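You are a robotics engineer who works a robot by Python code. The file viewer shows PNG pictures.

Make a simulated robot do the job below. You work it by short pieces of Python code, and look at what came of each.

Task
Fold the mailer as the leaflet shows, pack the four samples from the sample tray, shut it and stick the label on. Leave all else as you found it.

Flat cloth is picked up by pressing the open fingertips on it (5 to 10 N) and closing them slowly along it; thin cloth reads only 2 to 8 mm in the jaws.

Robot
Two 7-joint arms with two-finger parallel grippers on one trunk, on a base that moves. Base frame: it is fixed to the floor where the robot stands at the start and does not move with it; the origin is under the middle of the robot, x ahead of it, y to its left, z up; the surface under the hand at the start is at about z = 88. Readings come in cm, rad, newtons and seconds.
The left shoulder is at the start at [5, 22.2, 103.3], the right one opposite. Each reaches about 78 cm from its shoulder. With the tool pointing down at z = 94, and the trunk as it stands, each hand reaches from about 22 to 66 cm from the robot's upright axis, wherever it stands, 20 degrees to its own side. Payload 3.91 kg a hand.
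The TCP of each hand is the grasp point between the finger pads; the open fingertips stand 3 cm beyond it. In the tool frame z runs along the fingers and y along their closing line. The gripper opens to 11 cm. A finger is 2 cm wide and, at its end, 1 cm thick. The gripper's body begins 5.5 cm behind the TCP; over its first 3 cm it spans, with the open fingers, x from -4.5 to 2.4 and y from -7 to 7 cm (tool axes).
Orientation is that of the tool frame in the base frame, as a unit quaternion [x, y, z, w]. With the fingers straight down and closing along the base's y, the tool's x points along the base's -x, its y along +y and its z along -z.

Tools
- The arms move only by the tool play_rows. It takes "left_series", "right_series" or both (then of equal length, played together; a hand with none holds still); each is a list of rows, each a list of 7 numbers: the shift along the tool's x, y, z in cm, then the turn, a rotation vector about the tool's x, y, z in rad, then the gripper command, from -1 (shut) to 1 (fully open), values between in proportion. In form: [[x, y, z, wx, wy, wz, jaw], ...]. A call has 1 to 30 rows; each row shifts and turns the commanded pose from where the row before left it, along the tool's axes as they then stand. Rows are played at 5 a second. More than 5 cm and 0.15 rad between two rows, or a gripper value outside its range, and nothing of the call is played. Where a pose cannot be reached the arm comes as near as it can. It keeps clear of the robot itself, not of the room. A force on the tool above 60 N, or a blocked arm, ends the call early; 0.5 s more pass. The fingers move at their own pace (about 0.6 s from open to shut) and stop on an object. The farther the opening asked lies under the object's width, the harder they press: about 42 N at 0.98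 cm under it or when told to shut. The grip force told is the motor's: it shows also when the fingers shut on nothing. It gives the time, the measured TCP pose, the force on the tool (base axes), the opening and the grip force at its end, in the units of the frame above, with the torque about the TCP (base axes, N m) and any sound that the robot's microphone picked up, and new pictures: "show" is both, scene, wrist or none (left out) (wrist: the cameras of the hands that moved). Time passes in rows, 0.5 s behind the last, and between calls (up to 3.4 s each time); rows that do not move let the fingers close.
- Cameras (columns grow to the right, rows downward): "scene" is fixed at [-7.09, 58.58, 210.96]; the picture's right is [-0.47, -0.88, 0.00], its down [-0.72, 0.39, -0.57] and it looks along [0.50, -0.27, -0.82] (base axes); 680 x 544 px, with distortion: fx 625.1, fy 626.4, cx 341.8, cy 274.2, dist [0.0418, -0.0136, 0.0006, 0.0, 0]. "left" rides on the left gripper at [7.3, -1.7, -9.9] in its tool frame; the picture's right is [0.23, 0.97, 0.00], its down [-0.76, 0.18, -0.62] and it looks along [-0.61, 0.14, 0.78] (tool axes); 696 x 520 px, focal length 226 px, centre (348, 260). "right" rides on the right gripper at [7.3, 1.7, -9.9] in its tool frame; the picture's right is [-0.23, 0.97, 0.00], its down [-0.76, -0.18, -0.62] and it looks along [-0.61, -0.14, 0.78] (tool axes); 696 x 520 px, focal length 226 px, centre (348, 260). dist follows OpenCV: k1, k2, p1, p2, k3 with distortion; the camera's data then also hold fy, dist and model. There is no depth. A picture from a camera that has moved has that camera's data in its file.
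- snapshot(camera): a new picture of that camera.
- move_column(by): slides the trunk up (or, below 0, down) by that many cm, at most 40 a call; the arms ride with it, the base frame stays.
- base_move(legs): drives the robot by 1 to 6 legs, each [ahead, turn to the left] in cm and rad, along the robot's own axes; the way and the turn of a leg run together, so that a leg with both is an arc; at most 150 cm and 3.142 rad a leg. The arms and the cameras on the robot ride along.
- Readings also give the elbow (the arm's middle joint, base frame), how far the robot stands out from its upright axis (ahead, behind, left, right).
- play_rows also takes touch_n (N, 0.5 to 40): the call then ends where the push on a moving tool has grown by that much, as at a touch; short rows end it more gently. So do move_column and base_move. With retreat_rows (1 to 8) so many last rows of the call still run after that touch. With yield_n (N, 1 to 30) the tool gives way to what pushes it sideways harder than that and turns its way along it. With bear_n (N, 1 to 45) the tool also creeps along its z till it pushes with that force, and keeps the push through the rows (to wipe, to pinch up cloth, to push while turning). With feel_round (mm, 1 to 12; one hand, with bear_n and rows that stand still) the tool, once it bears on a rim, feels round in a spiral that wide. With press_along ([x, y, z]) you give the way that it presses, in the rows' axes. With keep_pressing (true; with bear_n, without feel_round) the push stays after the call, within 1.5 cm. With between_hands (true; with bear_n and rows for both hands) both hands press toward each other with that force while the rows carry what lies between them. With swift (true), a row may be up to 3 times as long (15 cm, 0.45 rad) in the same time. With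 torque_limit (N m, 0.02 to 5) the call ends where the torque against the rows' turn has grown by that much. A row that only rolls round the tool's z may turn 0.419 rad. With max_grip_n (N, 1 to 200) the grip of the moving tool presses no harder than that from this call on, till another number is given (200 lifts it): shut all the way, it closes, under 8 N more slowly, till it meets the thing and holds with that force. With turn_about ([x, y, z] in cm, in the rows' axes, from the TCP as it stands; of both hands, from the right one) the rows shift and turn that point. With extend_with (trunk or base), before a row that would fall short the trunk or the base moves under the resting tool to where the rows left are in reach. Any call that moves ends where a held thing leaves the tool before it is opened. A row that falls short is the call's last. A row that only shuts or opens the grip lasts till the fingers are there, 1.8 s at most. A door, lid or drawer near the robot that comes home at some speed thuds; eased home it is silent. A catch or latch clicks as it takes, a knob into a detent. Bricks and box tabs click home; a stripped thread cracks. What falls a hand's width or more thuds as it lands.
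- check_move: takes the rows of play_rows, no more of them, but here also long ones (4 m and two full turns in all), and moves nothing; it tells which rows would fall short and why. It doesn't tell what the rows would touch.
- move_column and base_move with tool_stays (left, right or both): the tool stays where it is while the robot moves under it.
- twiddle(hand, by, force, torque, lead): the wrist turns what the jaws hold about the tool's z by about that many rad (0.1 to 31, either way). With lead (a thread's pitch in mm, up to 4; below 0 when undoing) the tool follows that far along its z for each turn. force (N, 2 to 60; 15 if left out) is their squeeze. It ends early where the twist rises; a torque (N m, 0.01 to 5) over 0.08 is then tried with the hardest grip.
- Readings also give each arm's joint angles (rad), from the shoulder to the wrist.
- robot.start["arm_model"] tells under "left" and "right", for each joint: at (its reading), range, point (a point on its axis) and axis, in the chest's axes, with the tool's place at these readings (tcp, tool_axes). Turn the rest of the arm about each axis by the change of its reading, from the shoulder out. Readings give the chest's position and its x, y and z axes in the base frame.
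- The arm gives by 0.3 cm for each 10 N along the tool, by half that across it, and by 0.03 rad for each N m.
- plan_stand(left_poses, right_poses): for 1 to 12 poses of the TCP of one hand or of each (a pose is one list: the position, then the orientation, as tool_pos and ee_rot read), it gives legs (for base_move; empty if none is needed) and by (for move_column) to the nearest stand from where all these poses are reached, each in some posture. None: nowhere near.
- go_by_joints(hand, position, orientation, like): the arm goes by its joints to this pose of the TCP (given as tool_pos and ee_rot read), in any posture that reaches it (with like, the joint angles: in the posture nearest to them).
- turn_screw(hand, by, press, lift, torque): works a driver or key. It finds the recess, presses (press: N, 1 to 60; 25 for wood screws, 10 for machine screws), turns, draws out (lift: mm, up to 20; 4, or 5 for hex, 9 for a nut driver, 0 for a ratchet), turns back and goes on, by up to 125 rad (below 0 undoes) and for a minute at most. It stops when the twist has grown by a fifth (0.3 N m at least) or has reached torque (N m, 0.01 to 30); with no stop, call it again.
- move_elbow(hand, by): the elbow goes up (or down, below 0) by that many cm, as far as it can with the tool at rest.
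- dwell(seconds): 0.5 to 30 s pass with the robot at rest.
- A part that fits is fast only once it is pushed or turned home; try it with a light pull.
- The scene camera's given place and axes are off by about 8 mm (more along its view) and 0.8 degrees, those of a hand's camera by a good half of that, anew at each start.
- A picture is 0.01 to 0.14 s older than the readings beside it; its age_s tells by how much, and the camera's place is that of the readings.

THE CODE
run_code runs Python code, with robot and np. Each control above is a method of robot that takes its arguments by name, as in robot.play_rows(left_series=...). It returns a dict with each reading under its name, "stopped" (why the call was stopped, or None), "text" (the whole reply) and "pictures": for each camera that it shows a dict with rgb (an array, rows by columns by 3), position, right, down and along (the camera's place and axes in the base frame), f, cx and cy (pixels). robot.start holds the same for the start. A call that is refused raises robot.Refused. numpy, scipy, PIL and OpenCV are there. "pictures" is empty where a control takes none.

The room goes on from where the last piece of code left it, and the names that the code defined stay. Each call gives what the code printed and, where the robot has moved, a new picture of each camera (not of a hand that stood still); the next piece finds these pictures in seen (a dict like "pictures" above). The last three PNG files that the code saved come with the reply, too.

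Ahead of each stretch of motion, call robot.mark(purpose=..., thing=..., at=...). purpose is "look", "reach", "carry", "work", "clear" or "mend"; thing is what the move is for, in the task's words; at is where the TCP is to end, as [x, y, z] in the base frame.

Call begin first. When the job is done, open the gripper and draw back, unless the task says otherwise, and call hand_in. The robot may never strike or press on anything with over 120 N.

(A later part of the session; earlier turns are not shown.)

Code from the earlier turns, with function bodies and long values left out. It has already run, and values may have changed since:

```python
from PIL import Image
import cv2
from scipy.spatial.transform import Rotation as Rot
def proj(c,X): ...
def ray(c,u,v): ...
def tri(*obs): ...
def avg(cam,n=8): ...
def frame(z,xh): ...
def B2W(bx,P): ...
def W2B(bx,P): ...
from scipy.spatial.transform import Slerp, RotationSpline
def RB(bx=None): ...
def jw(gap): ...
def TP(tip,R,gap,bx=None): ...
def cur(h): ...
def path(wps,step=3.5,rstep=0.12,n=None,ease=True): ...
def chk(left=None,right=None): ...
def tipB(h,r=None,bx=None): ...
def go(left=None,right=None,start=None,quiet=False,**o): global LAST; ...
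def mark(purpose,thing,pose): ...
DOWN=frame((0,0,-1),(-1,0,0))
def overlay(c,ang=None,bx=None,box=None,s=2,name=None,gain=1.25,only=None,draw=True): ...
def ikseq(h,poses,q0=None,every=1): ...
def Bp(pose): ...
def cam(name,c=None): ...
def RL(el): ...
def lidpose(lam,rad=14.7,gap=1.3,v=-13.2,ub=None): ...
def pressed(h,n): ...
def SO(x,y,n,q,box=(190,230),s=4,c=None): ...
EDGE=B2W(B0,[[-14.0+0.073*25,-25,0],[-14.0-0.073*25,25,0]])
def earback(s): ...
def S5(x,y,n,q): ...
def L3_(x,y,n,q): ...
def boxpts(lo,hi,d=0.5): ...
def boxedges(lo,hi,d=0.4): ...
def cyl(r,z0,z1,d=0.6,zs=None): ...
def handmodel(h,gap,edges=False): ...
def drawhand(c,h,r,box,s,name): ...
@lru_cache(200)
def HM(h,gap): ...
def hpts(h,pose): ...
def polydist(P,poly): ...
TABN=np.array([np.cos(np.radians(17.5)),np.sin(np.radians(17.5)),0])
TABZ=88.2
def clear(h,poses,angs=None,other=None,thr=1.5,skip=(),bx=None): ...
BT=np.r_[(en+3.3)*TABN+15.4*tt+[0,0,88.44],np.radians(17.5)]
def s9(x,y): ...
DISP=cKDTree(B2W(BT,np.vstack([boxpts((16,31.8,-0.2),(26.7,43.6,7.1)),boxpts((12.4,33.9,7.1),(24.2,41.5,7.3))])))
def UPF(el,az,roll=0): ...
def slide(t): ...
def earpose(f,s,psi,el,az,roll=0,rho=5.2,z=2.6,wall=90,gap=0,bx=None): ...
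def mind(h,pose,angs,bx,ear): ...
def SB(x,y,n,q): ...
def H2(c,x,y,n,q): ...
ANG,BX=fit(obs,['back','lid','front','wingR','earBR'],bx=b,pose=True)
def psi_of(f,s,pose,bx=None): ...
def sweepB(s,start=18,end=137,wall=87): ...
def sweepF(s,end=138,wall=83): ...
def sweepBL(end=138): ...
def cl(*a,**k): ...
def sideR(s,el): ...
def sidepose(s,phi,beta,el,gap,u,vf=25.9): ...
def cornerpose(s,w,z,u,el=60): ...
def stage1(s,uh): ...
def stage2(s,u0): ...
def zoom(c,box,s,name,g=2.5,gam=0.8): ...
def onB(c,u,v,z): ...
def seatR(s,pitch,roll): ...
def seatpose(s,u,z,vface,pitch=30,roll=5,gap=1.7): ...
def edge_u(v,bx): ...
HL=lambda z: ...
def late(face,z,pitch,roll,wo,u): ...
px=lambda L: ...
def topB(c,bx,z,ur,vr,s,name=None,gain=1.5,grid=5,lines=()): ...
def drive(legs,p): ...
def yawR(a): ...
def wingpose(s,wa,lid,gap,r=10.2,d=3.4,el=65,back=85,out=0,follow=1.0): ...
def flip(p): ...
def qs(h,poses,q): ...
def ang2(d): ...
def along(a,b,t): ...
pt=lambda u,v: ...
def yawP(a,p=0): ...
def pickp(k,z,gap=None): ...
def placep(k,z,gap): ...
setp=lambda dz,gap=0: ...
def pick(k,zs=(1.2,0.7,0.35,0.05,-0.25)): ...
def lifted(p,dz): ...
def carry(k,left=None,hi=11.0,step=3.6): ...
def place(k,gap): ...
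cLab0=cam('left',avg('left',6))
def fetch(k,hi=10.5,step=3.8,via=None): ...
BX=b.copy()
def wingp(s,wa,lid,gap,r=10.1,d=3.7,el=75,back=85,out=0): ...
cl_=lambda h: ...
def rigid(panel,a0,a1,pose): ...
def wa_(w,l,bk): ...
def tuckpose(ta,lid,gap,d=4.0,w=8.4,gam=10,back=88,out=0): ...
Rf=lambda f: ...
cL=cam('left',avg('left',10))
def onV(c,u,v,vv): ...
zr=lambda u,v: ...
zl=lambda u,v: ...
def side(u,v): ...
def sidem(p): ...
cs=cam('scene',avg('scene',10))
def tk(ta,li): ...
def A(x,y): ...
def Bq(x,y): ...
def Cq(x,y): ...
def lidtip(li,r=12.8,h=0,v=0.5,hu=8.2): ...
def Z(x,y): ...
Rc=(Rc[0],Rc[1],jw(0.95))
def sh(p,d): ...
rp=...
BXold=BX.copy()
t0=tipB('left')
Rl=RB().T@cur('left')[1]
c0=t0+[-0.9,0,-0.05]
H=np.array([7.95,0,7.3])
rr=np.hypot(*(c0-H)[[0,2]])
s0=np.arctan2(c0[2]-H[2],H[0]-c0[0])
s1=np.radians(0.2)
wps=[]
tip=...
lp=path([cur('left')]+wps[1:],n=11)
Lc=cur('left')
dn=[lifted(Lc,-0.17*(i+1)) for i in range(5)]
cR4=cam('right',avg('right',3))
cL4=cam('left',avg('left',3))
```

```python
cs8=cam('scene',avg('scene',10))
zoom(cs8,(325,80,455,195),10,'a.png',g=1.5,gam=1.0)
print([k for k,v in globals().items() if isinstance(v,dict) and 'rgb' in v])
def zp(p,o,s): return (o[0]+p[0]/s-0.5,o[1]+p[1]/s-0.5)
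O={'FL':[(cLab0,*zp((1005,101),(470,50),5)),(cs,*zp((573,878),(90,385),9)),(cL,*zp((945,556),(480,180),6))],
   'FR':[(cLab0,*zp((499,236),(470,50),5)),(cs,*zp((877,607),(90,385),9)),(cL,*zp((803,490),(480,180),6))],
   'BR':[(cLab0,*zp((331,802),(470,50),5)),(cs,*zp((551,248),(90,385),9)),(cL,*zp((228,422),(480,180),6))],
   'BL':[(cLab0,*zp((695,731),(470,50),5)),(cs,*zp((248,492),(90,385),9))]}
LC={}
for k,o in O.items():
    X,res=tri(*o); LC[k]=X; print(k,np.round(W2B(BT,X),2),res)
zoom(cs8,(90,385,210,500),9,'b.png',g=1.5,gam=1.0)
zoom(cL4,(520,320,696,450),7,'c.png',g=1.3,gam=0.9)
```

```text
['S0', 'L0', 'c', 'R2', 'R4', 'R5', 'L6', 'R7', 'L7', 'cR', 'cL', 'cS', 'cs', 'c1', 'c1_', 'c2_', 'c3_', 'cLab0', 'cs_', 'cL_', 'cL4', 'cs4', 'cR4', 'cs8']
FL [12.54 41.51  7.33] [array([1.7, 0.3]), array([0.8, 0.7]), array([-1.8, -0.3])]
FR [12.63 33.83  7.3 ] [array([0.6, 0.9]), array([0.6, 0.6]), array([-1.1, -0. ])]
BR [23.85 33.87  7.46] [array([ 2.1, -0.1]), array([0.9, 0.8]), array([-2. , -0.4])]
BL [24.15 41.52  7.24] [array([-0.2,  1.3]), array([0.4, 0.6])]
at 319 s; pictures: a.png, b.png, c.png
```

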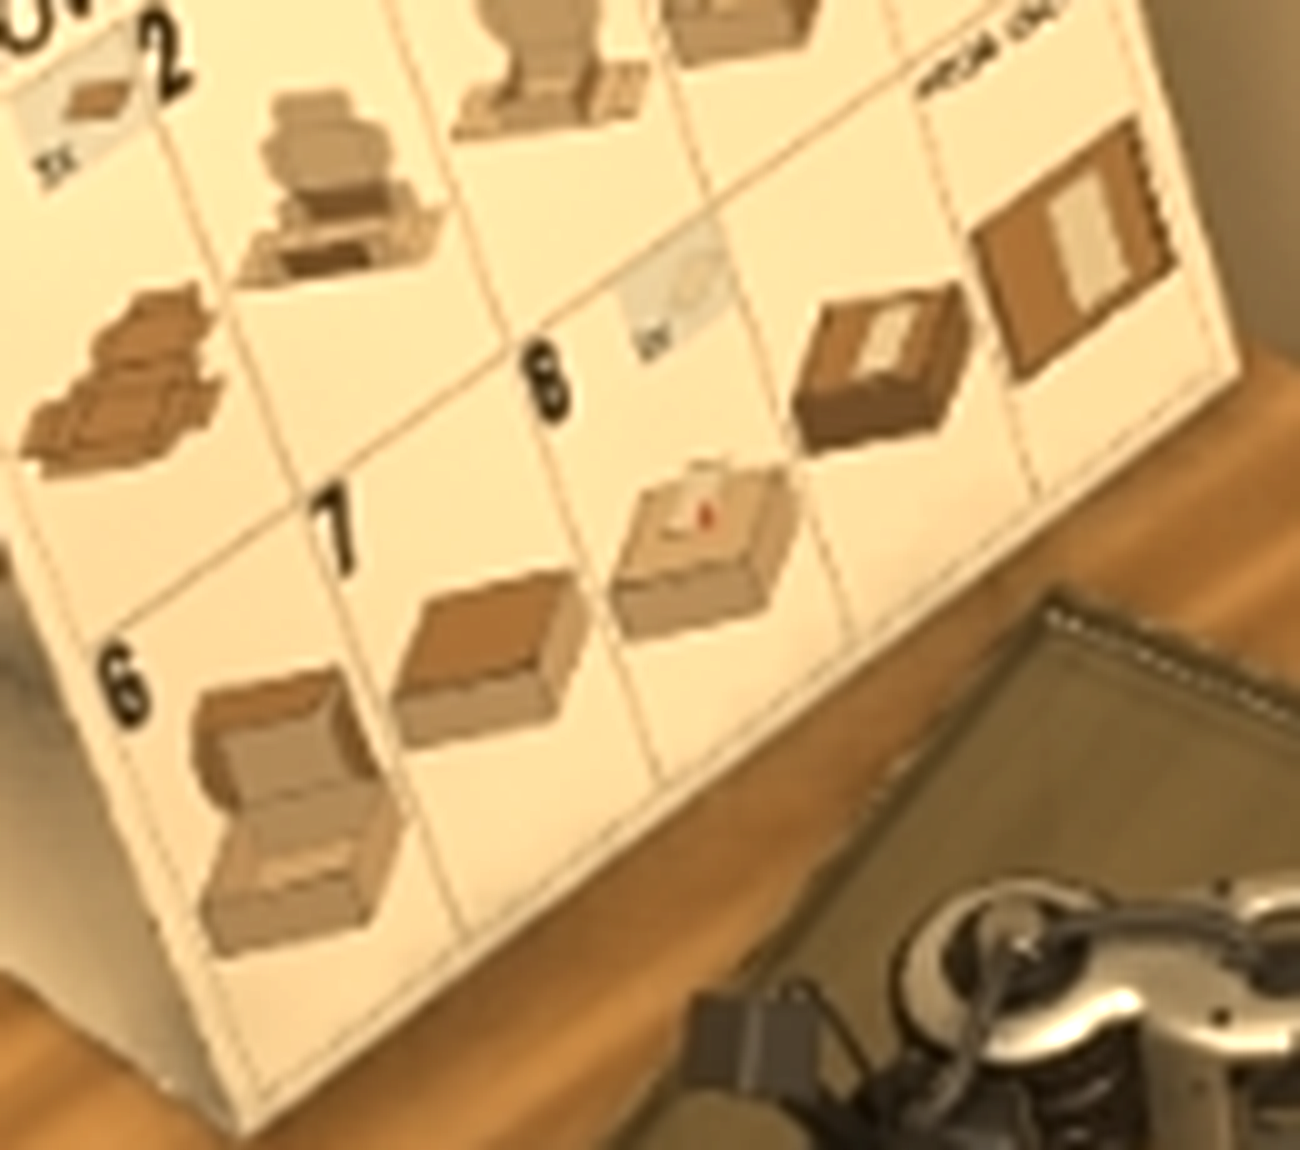

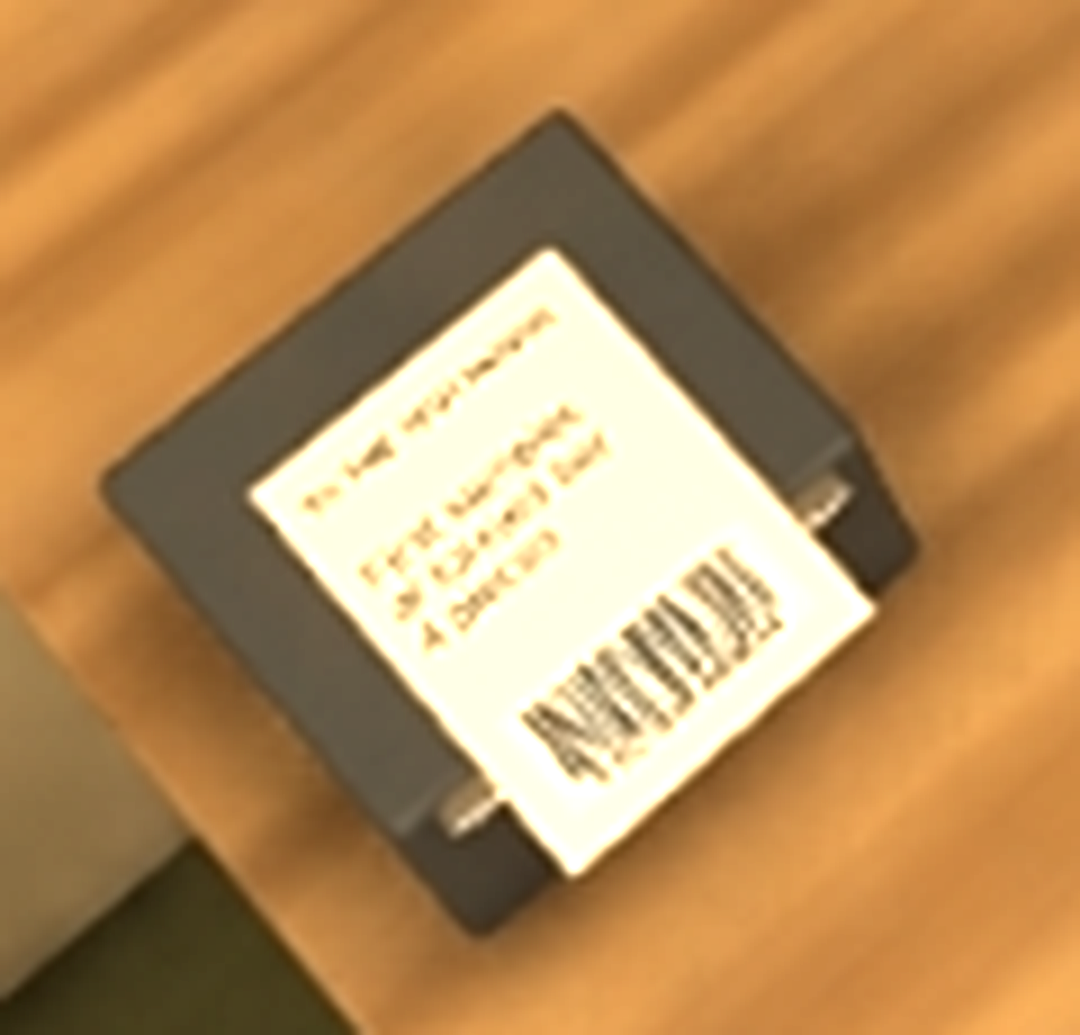

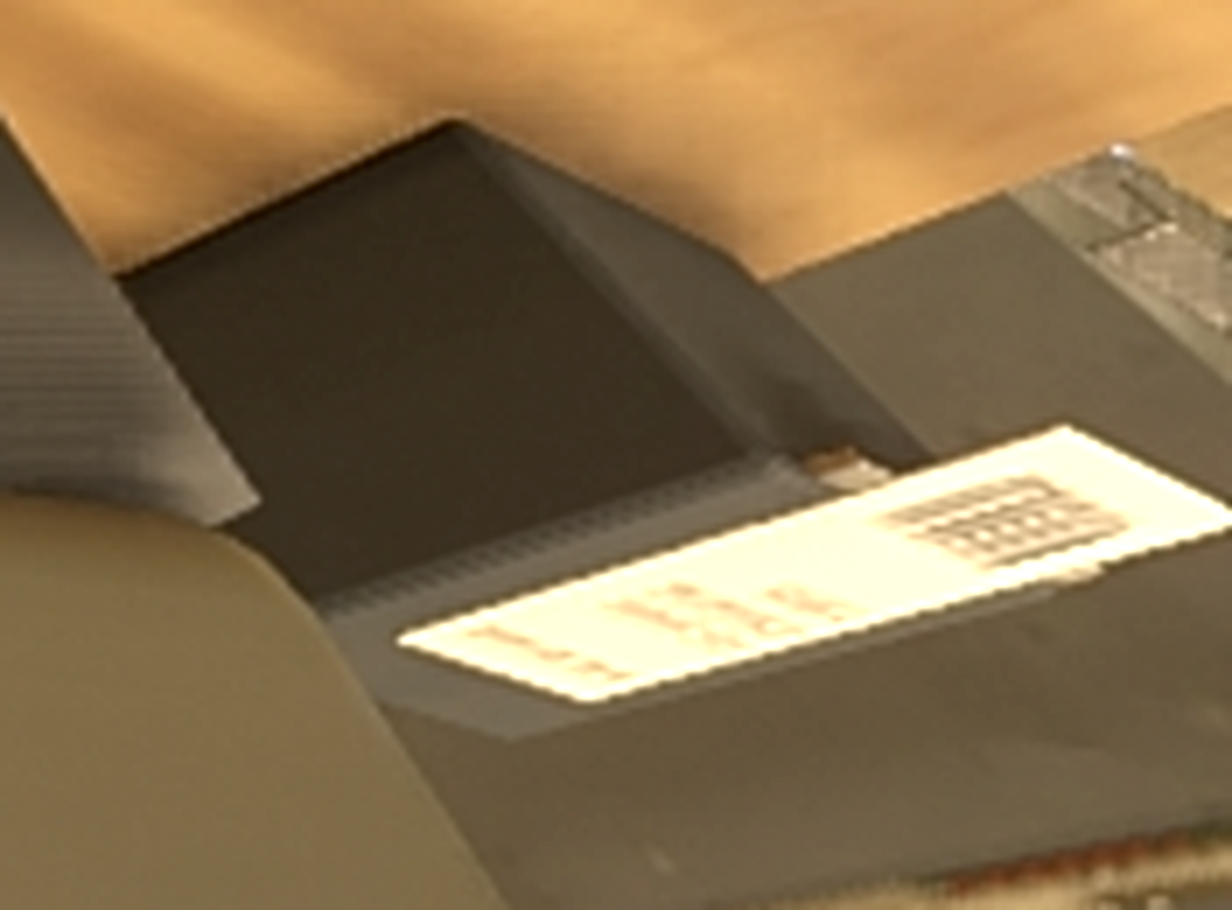

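```python
src=np.float32([(972,235),(1138,118),(1180,265),(1018,385)])
dst=np.float32([(100,100),(100+24.3*30,100),(100+24.3*30,100+16.1*30),(100,100+16.1*30)])
cs20=cam('scene',avg('scene',20))
zoom(cs20,(325,80,455,195),10,'t.png',g=1.4,gam=1.0)
im=np.array(Image.open('t.png'))
Hh=cv2.getPerspectiveTransform(src,dst)
w_=cv2.warpPerspective(im,Hh,(930,690),flags=cv2.INTER_CUBIC)
for v in range(-12,13,2):
    x=int(100+(12.15-v)*30); cv2.line(w_,(x,60),(x,90),(255,0,0),1); cv2.putText(w_,str(v),(x-10,55),0,0.5,(255,0,0),1)
for u in range(-8,9,2):
    y=int(100+(8.05-u)*30); cv2.line(w_,(60,y),(90,y),(255,0,0),1); cv2.putText(w_,str(u),(30,y+5),0,0.5,(255,0,0),1)
Image.fromarray(w_).save('a.png')
# which stored pictures see the drawing largest
P3=None
for k in ['R2','R4','R5','R7','c1_','c2_','c3_','c1','c','cR','L6','L7','L0']:
    c_=globals()[k]; print(k,np.round(c_['position'],0),np.round(c_['along'],2))
```

```text
R2 [20. 21. 98.] [ 0.93  0.06 -0.37]
R4 [ 30.  23. 101.] [ 0.92  0.06 -0.38]
R5 [ 26.  22. 101.] [ 0.93  0.06 -0.37]
R7 [ 28.  22. 101.] [ 0.93  0.08 -0.37]
c1_ [ 33.  35. 138.] [ 0.62 -0.03 -0.78]
c2_ [ -8.  59. 212.] [ 0.5  -0.28 -0.82]
c3_ [ 15.  73. 138.] [ 0.57  0.26 -0.78]
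c1 [44. 10. 99.] [-0.67  0.57 -0.48]
c [ 53.  53. 119.] [ 0.53 -0.71 -0.46]
cR [ 68.   4. 106.] [-0.62  0.41 -0.67]
L6 [ 40.  35. 101.] [ 0.57  0.27 -0.78]
L7 [ 40.  35. 101.] [ 0.57  0.27 -0.78]
L0 [ 23.  45. 121.] [ 0.61  0.14 -0.78]
at 319 s; pictures: t.png, a.png
```

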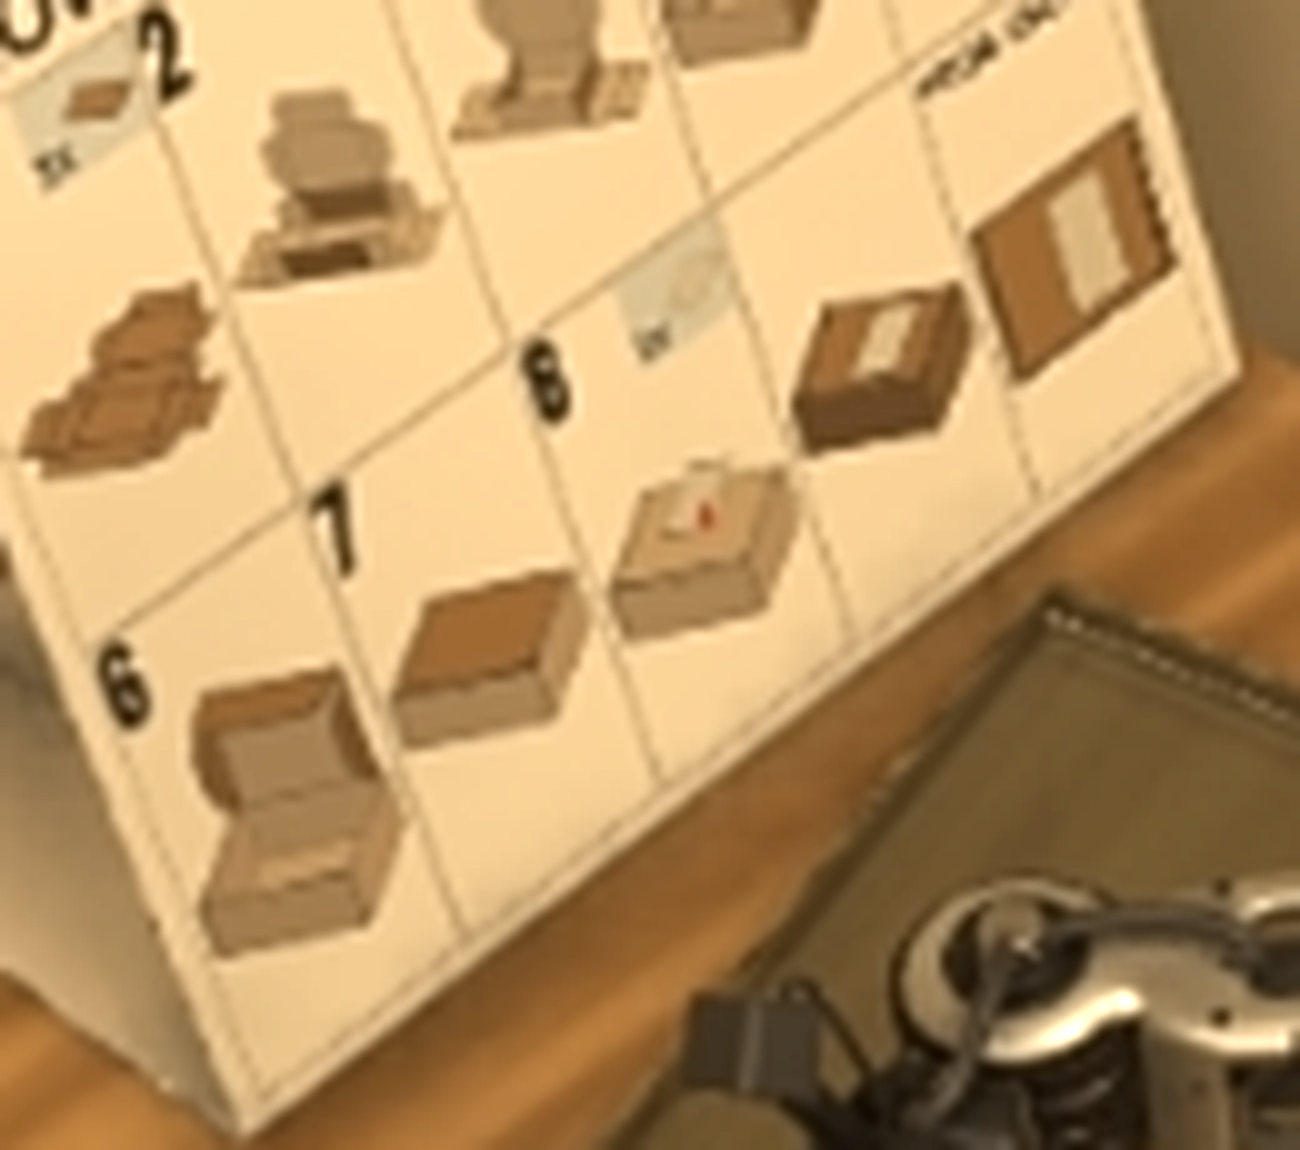

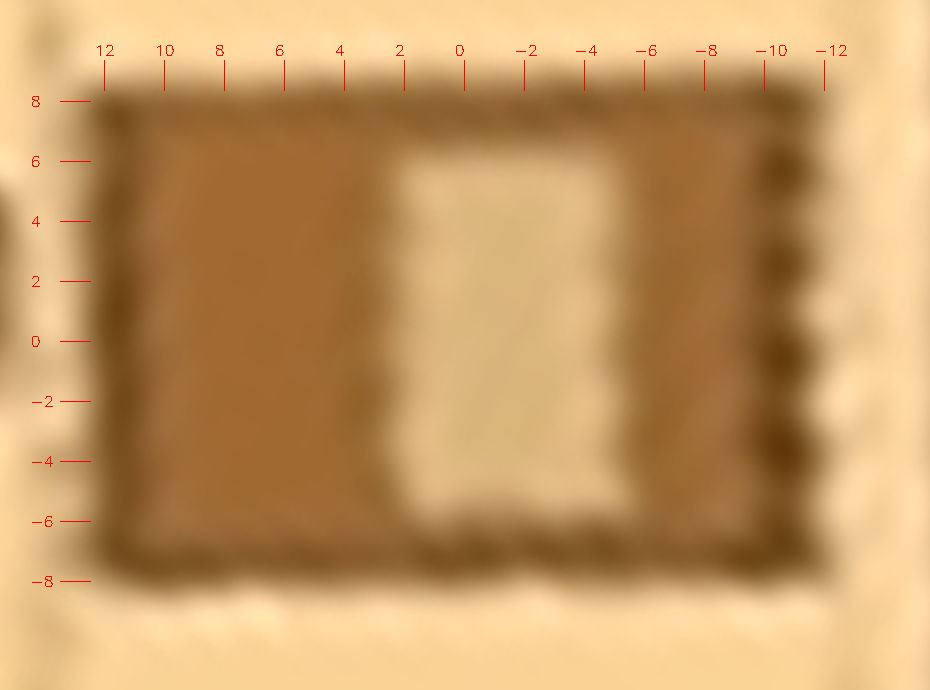

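```python
print(TABZ,EDGE,TABN, None if DISP is None else (np.round(W2B(BT,DISP.data).min(0),1),np.round(W2B(BT,DISP.data).max(0),1)))
print(np.round(W2B(BT,np.c_[EDGE[:,:2],[88,88]] if np.ndim(EDGE)==2 else EDGE),2))
```

```text
88.2 [[41.74  6.96 88.44]
 [26.65 54.76 88.44]] [0.95 0.3  0.  ] (array([12.4, 31.8, -0.2]), array([26.7, 43.6,  7.3]))
[[ -3.3  -21.32  -0.44]
 [ -3.32  28.82  -0.44]]
at 319 s; pictures: none, as the robot has not moved
```

```python
def labR(p,yaw=0):
    p=np.radians(p); Rz=Rot.from_rotvec([0,0,np.radians(yaw)]).as_matrix()
    return Rz@frame((np.cos(p),0,-np.sin(p)),(0,1,0))
Lc=cur('left'); t0=tipB('left')
W1=TP(t0+[-0.3,0.3,3.0],DOWN,1.6)
PRE=TP((9.0,37.67,7.95),labR(7),2.6,BT)
Rm=Slerp([0,1],Rot.from_matrix([W1[1],PRE[1]]))
def mid(f,tipT,gap=2.2):
    R=Rm(f).as_matrix(); return (B2W(BT,np.array(tipT,float))-3*R[:,2],R,jw(gap))
print(np.round(W2B(BT,W1[0]+3*W1[1][:,2]),1))
W2=mid(0.3,(11.5,5,14)); W3=mid(0.78,(6.5,29,11.5)); W4=TP((6.6,37.0,8.6),labR(9),2.6,BT)
lp=path([Lc,W1,W2,W3,W4,PRE],step=3.6,rstep=0.125)
print(len(lp)); chk(left=lp); clear('left',lp[2:],thr=4)
q=ikseq('left',lp,every=3)
GR=TP((14.05,37.67,7.3),labR(7),0,BT)
q=ikseq('left',[GR],q); clear('left',[GR],thr=4)
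for yw in (0,):
    PL=TP((-4.1,-1.9,9.0),labR(12,yw),0)
    ikseq('left',path([GR,lifted(GR,8),lifted(PL,6),PL],n=12),q,every=2); clear('left',[PL],thr=4)
```

```text
[ 13.1 -11.3   9.9]
21
21 rows: every row is in reach
left clearance (cm,row): {'body-table': (2.7, 18), 'finger-disp': (3.6, 18), 'finger-lid': (3.9, 0), 'finger-tuck': (4.0, 0)}
0 [ 1.57  0.24 -1.67  1.55  1.57 -1.47  1.36] err 0.0 0.00 mg 0.54 elbowB [-13.  29.  33.] wristB [-5.  1. 30.] d 44.7
3 [ 1.76  0.36 -1.76  1.78  1.52 -1.5   1.27] err 0.0 0.00 mg 0.50 elbowB [-14.  32.  38.] wristB [-9.  4. 34.] d 40.0
6 [ 1.78  0.68 -1.8   2.07  1.21 -1.55  1.02] err 0.0 0.00 mg 0.44 elbowB [-18.  41.  38.] wristB [-12.  13.  33.] d 33.3
9 [ 1.44  1.07 -1.56  2.32  0.71 -1.56  0.61] err 0.0 0.00 mg 0.20 elbowB [-25.  49.  31.] wristB [-16.  22.  30.] d 27.2
12 [ 0.69  1.49 -1.04  2.37  0.26 -1.06  0.31] err 0.0 0.00 mg 0.14 elbowB [-37.  55.  31.] wristB [-20.  33.  25.] d 25.8
15 [ 0.34  1.72 -1.    2.13 -0.61 -0.57  0.88] err 0.0 0.00 mg 0.38 elbowB [-41.  55.  36.] wristB [-21.  43.  19.] d 31.8
18 [ 0.11  1.63 -0.91  1.67 -1.77 -0.62  1.73] err 0.0 0.00 mg 0.84 elbowB [-40.  55.  34.] wristB [-20.  54.  13.] d 42.2
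20 [ 0.49  1.48 -1.21  1.47 -2.   -0.64  1.88] err 0.0 0.00 mg 0.86 elbowB [-38.  55.  30.] wristB [-17.  56.  11.] d 46.1
0 [ 0.85  1.34 -1.51  1.34 -2.01 -0.58  1.91] err 0.0 0.00 mg 0.85 elbowB [-34.  53.  28.] wristB [-12.  54.  10.] d 48.4
left clearance (cm,row): {'finger-disp': (0.2, 0), 'body-table': (2.1, 0)}
0 [ 0.88  1.4  -1.49  1.41 -2.02 -0.52  1.93] err 0.0 0.00 mg 0.84 elbowB [-35.  54.  29.] wristB [-12.  54.  13.] d 47.3
2 [ 0.61  1.52 -1.09  1.81 -1.28 -0.34  1.16] err 0.0 0.00 mg 0.71 elbowB [-38.  55.  31.] wristB [-14.  47.  18.] d 39.4
4 [ 0.46  1.35 -0.93  2.17 -0.5  -0.68  0.21] err 0.0 0.00 mg 0.34 elbowB [-36.  54.  27.] wristB [-17.  34.  19.] d 30.9
6 [ 0.31  0.83 -0.8   2.32 -0.42 -1.08 -0.36] err 0.0 0.00 mg 0.19 elbowB [-34.  46.  14.] wristB [-20.  21.  19.] d 27.1
8 [ 0.17  0.18 -0.85  2.21 -0.76 -1.23 -0.74] err 0.0 0.00 mg 0.30 elbowB [-36.  29.   5.] wristB [-24.   7.  19.] d 29.8
10 [ 0.2  -0.03 -1.04  1.94 -1.02 -1.33 -0.57] err 0.0 0.00 mg 0.37 elbowB [-36.  22.   4.] wristB [-26.  -2.  16.] d 36.4
11 [ 0.18 -0.   -1.05  1.88 -1.05 -1.3  -0.49] err 0.0 0.00 mg 0.40 elbowB [-37.  23.   4.] wristB [-26.  -2.  14.] d 37.7
left clearance (cm,row): {'finger-lid': (0.7, 0), 'finger-tuck': (1.0, 0), 'finger-front': (1.1, 0), 'knuckle-front': (3.4, 0)}
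at 319 s; pictures: scene
```

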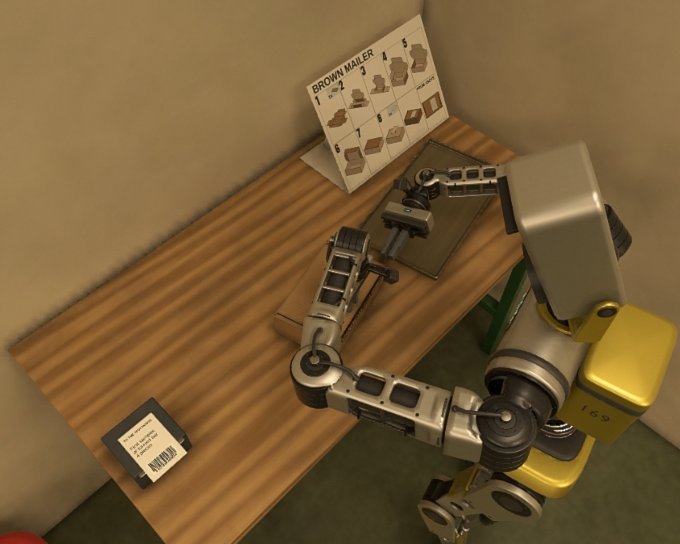

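```python
mark('clear','mailer lid',W1)
r=go(left=path([cur('left'),W1],n=3))
cR4=cam('right',avg('right',3)); cL4=cam('left',avg('left',3))
zoom(cR4,(290,40,696,320),3,'b.png',g=2.0)
```

```text
t 320.6 stopped: None
  left tipB [-5.28  1.29  9.92] z [ 0. -0. -1.] x [-1.  0. -0.] F_B [-0.28 -0.06 -0.2 ] gap 1.61 g 0.1 q [ 1.52  0.26 -1.53  1.57  1.52 -1.6   1.36]
  extra {"left joints allow a turn about the tool's z of": [4.363, -1.571], 'stops so far': '2, the hardest at 104 N'}
at 321 s; pictures: scene, left, b.png
```

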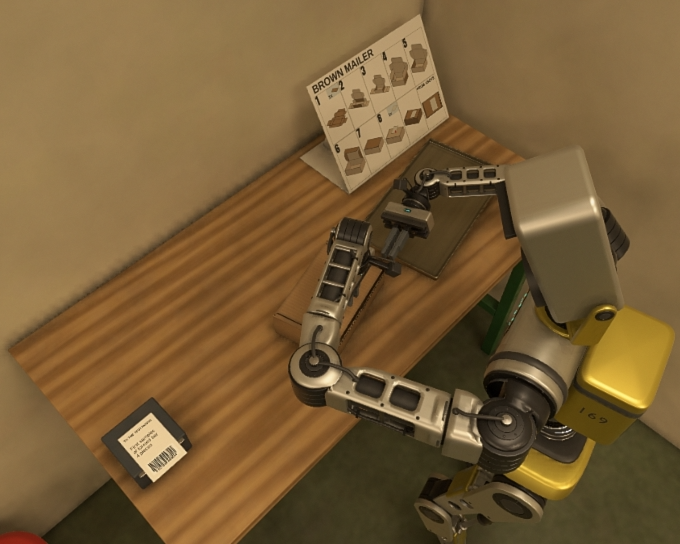

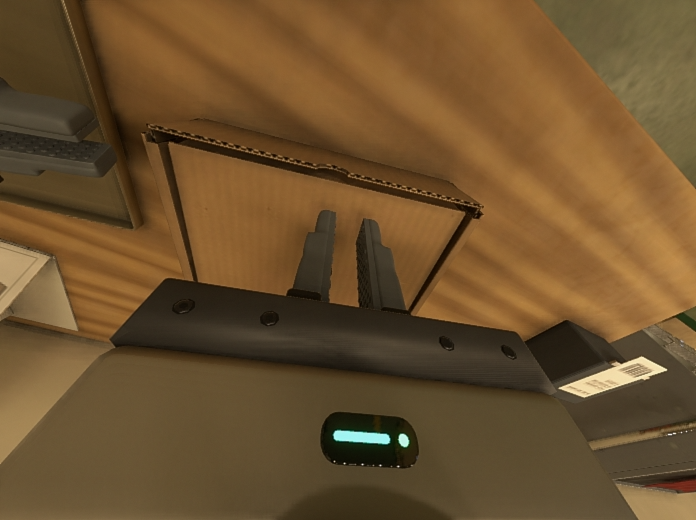

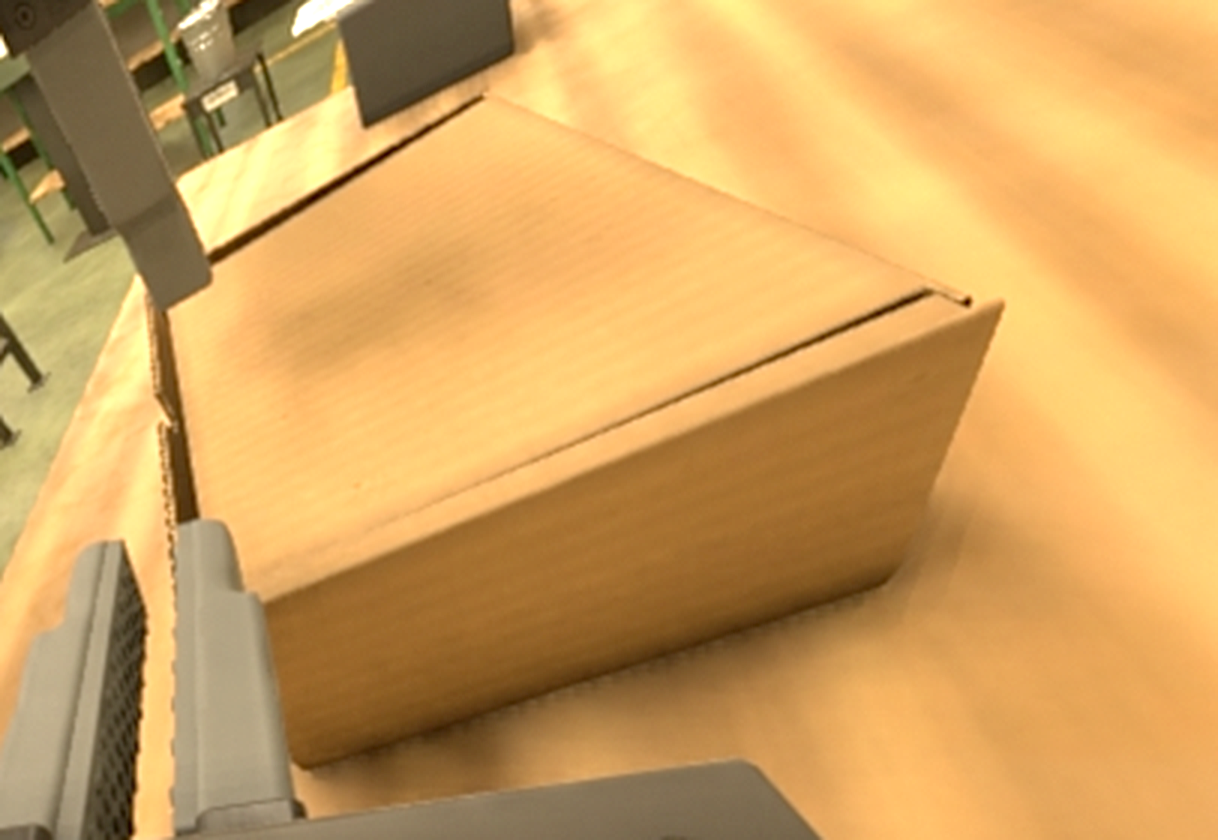

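```python
cLid=cL4
W3=mid(0.78,(7.3,28.5,12.0))
lp=path([cur('left'),W2,W3,W4,PRE],step=3.6,rstep=0.125)
res=chk(left=lp); clear('left',lp[1:],thr=4)
if 'every row' in res['text']:
    mark('reach','label',PRE)
    r=go(left=lp)
    print(np.round(tipB('left',bx=BT),2))
    cP=cam('left',avg('left',4)); cs4=cam('scene',avg('scene',4))
    zoom(cP,(200,40,560,340),4,'a.png',g=1.2,gam=0.8)
    overlay(cs4,box=(250,220,410,380),s=6,name='b.png',only=['lid','front','strip'])
```

```text
20 rows: every row is in reach
left clearance (cm,row): {'body-table': (2.7, 18), 'finger-disp': (3.6, 18), 'finger-lid': (3.7, 0), 'finger-tuck': (3.9, 0)}
t 325.6 stopped: None
  left tipB [ 4.12 49.78  7.93] z [ 0.95 -0.27 -0.12] x [0.27 0.96 0.  ] F_B [0.19 0.11 0.3 ] gap 2.52 g 0.2 q [ 1.75  1.49 -2.56  1.51 -1.85 -0.71  1.83]
  extra {"left joints allow a turn about the tool's z of": [4.712, -1.047], 'stops so far': '2, the hardest at 104 N'}
[ 8.68 37.79  7.93]
at 326 s; pictures: scene, left, a.png, b.png
```

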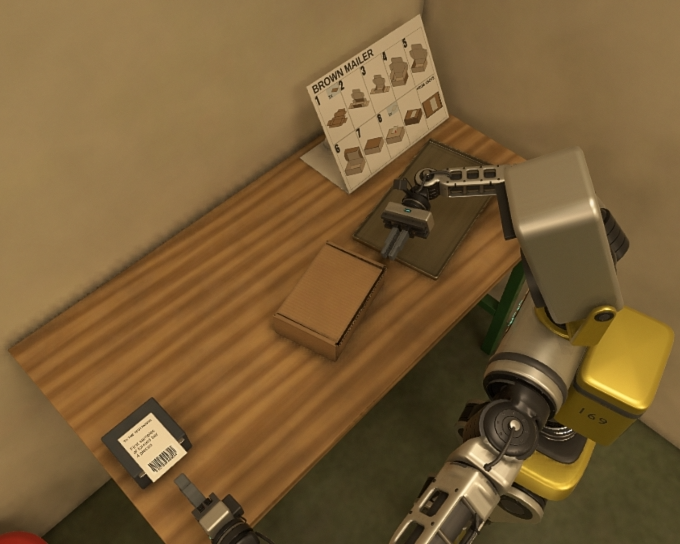

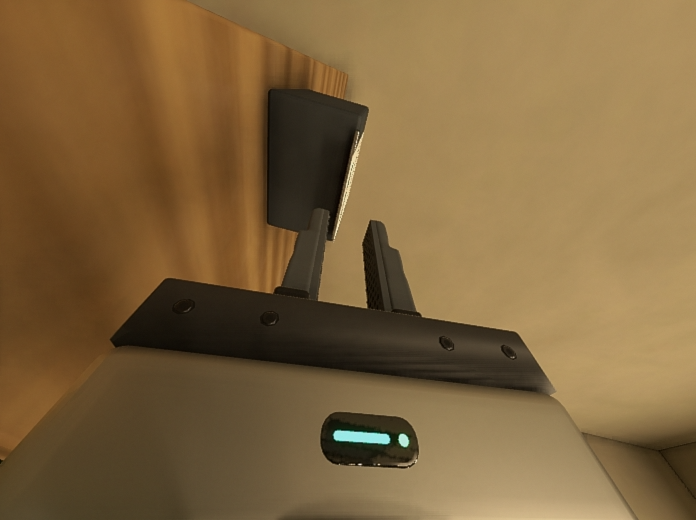

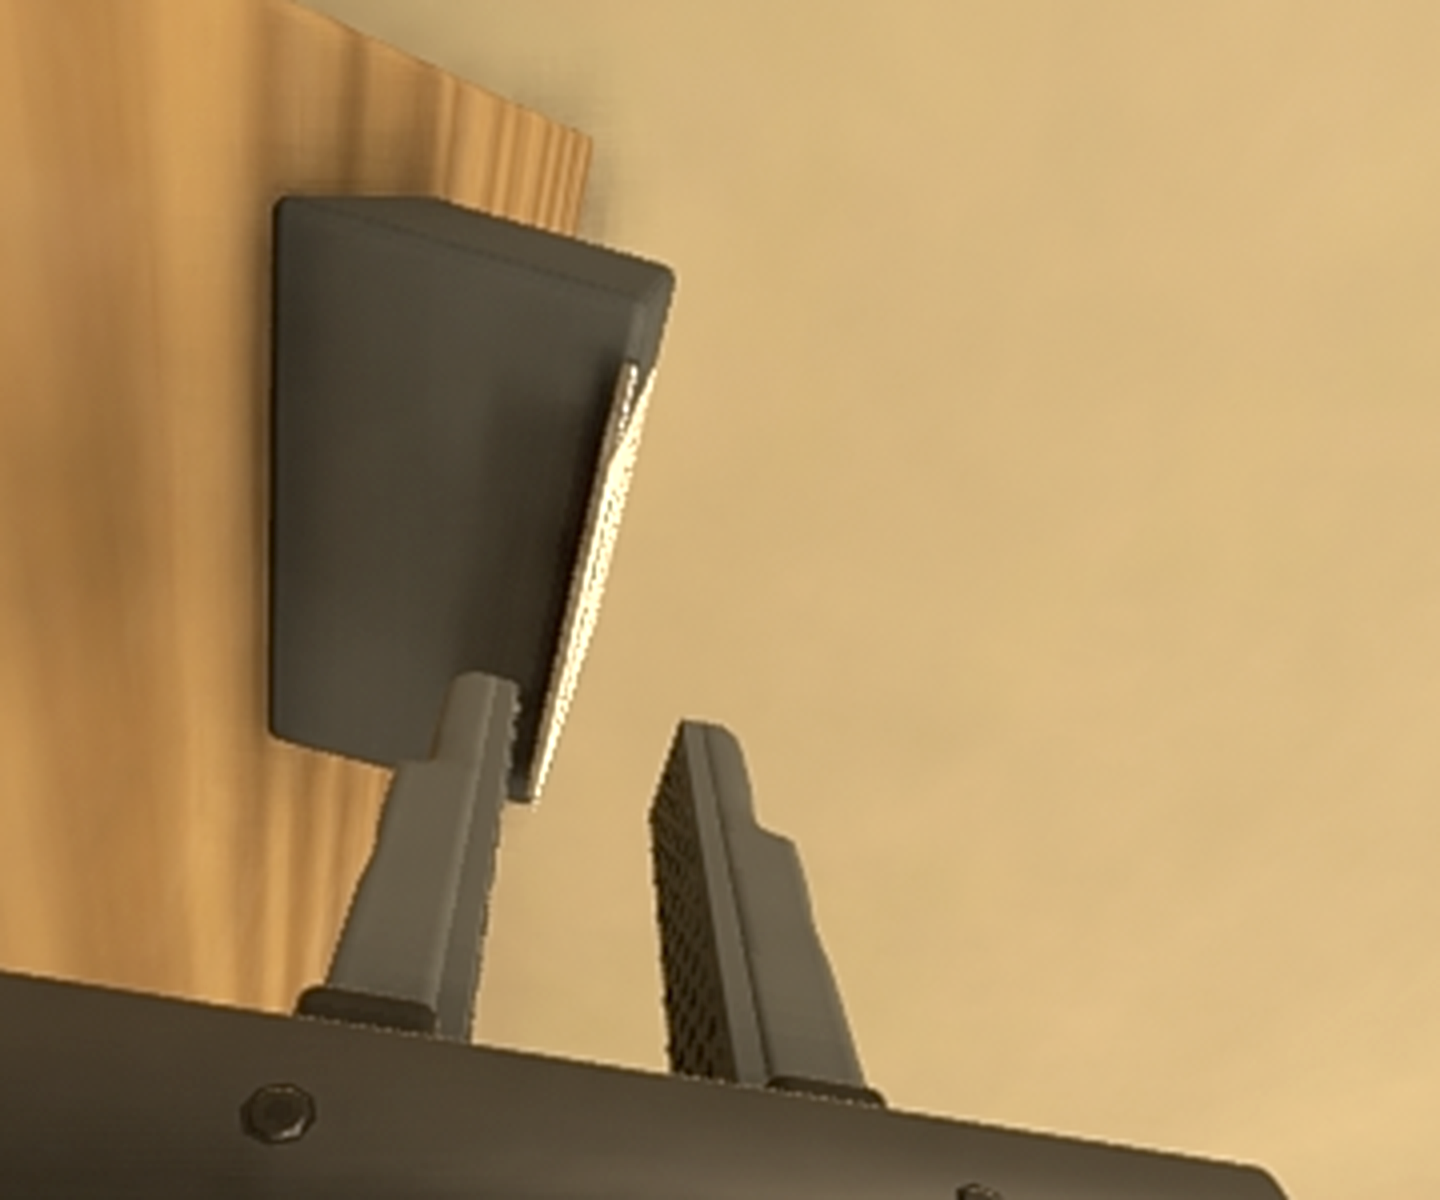

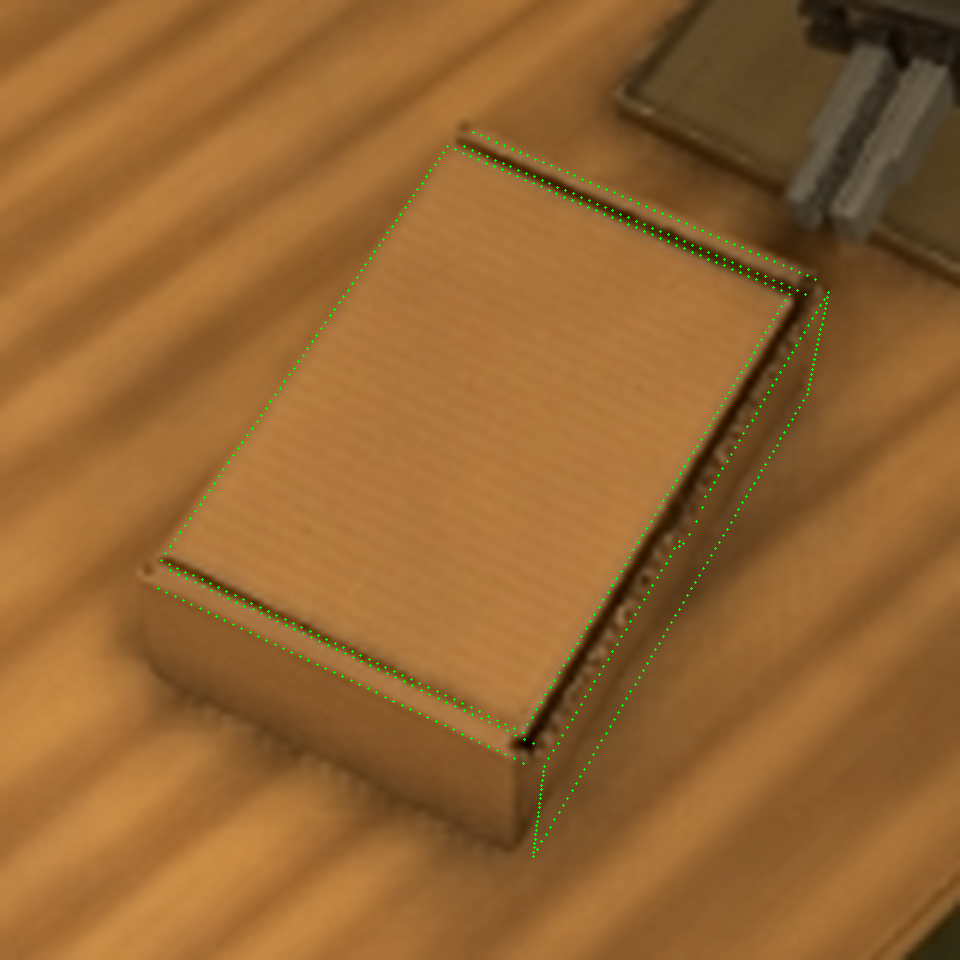

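```python
zoom(cP,(310,110,400,260),10,'a.png',g=0.9,gam=0.8)
def onU(c,u,v,uu,bx):
    o=W2B(bx,np.array(c['position'])); d=RB(bx).T@ray(c,u,v); return o+d*(uu-o[0])/d[0]
def Z(x,y): return (200+x/4-0.5,40+y/4-0.5)
print('cam',np.round(W2B(BT,cP['position']),2))
print('FL',np.round(onU(cP,*Z(612,457),12.55,BT),2),'FR',np.round(onU(cP,*Z(535,810),12.55,BT),2),'BL',np.round(onU(cP,*Z(655,372),24.1,BT),2))
for k in LC: print(k,np.round((proj(cP,LC[k])+0.5-[200,40])*4))
p,R,j=cur('left')
for nm,pt in[('low tip +x',(1,-1.26,3)),('up tip +x',(1,1.26,3)),('up tip -x',(-1,1.26,3))]:
    print(nm,np.round((proj(cP,p+R@np.array(pt))+0.5-[200,40])*4), np.round(W2B(BT,p+R@np.array(pt)),2))
print('bar left end',np.round(onU(cP,*Z(628,362),15.4,BT),2))
print('block bottom',np.round(onU(cP,*Z(272,205),16,BT),2),np.round(onU(cP,*Z(270,735),16,BT),2))
```

```text
cam [-4.68 45.12  8.14]
FL [12.55 41.3   7.19] FR [12.55 33.64  7.26] BL [24.1  41.17  7.2 ]
FL [622. 447.]
FR [539. 802.]
BR [602. 623.]
BL [660. 358.]
low tip +x [516. 670.] [ 8.53 38.79  6.68]
up tip +x [670. 703.] [ 8.83 38.79  9.19]
up tip -x [638. 804.] [ 8.84 36.79  9.18]
bar left end [15.4  42.4   6.93]
block bottom [16.   43.21 -0.39] [16.   31.48 -0.31]
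at 326 s; pictures: a.png
```

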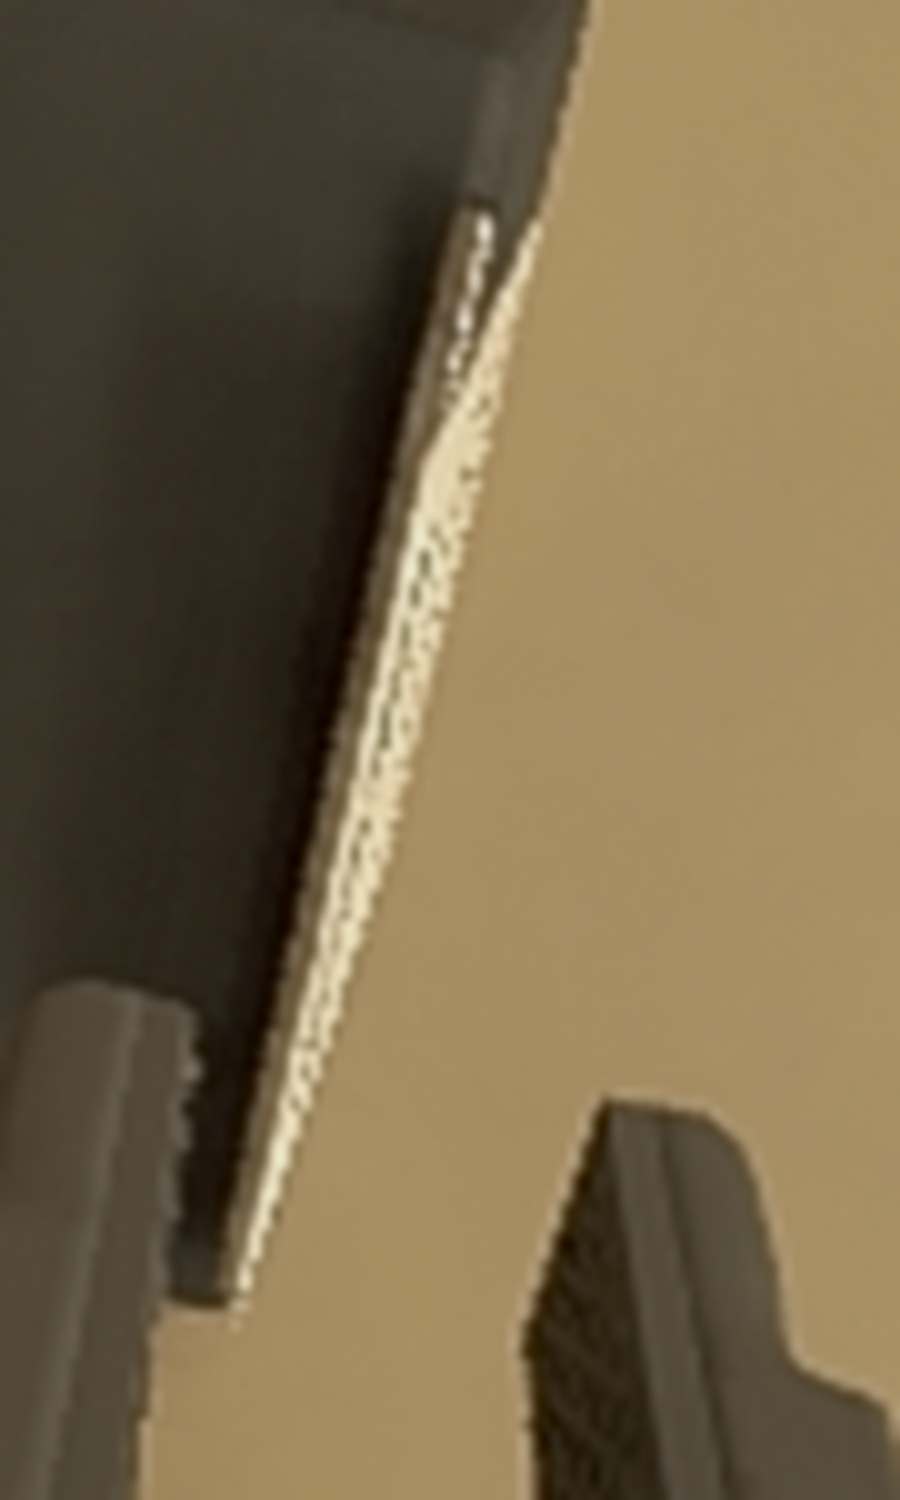

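```python
GR=TP((14.1,37.68,7.2),labR(4.5),2.0,BT)
G0=TP((11.6,37.7,7.4),labR(5),2.2,BT)
lp=path([cur('left'),G0,GR],n=6)
res=chk(left=lp); clear('left',lp,thr=2.5)
mark('reach','label',GR)
r=go(left=lp,touch_n=3)
print(np.round(tipB('left',bx=BT),2))
cP2=cam('left',avg('left',4))
zoom(cP2,(250,60,450,300),5,'a.png',g=1.1,gam=0.8)
```

```text
6 rows: every row is in reach
left clearance (cm,row): {'finger-disp': (0.8, 5), 'body-table': (1.6, 4)}
t 328.3 stopped: None
  left tipB [ 9.33 48.04  7.2 ] z [ 0.95 -0.28 -0.09] x [0.28 0.96 0.  ] F_B [-0.03 -0.22  0.6 ] gap 2.05 g 0.0 q [ 1.39  1.3  -2.23  1.33 -1.77 -0.75  1.83]
  extra {"left joints allow a turn about the tool's z of": [4.712, -1.047], 'stops so far': '2, the hardest at 104 N'}
[14.17 37.57  7.2 ]
at 328 s; pictures: scene, left, a.png
```

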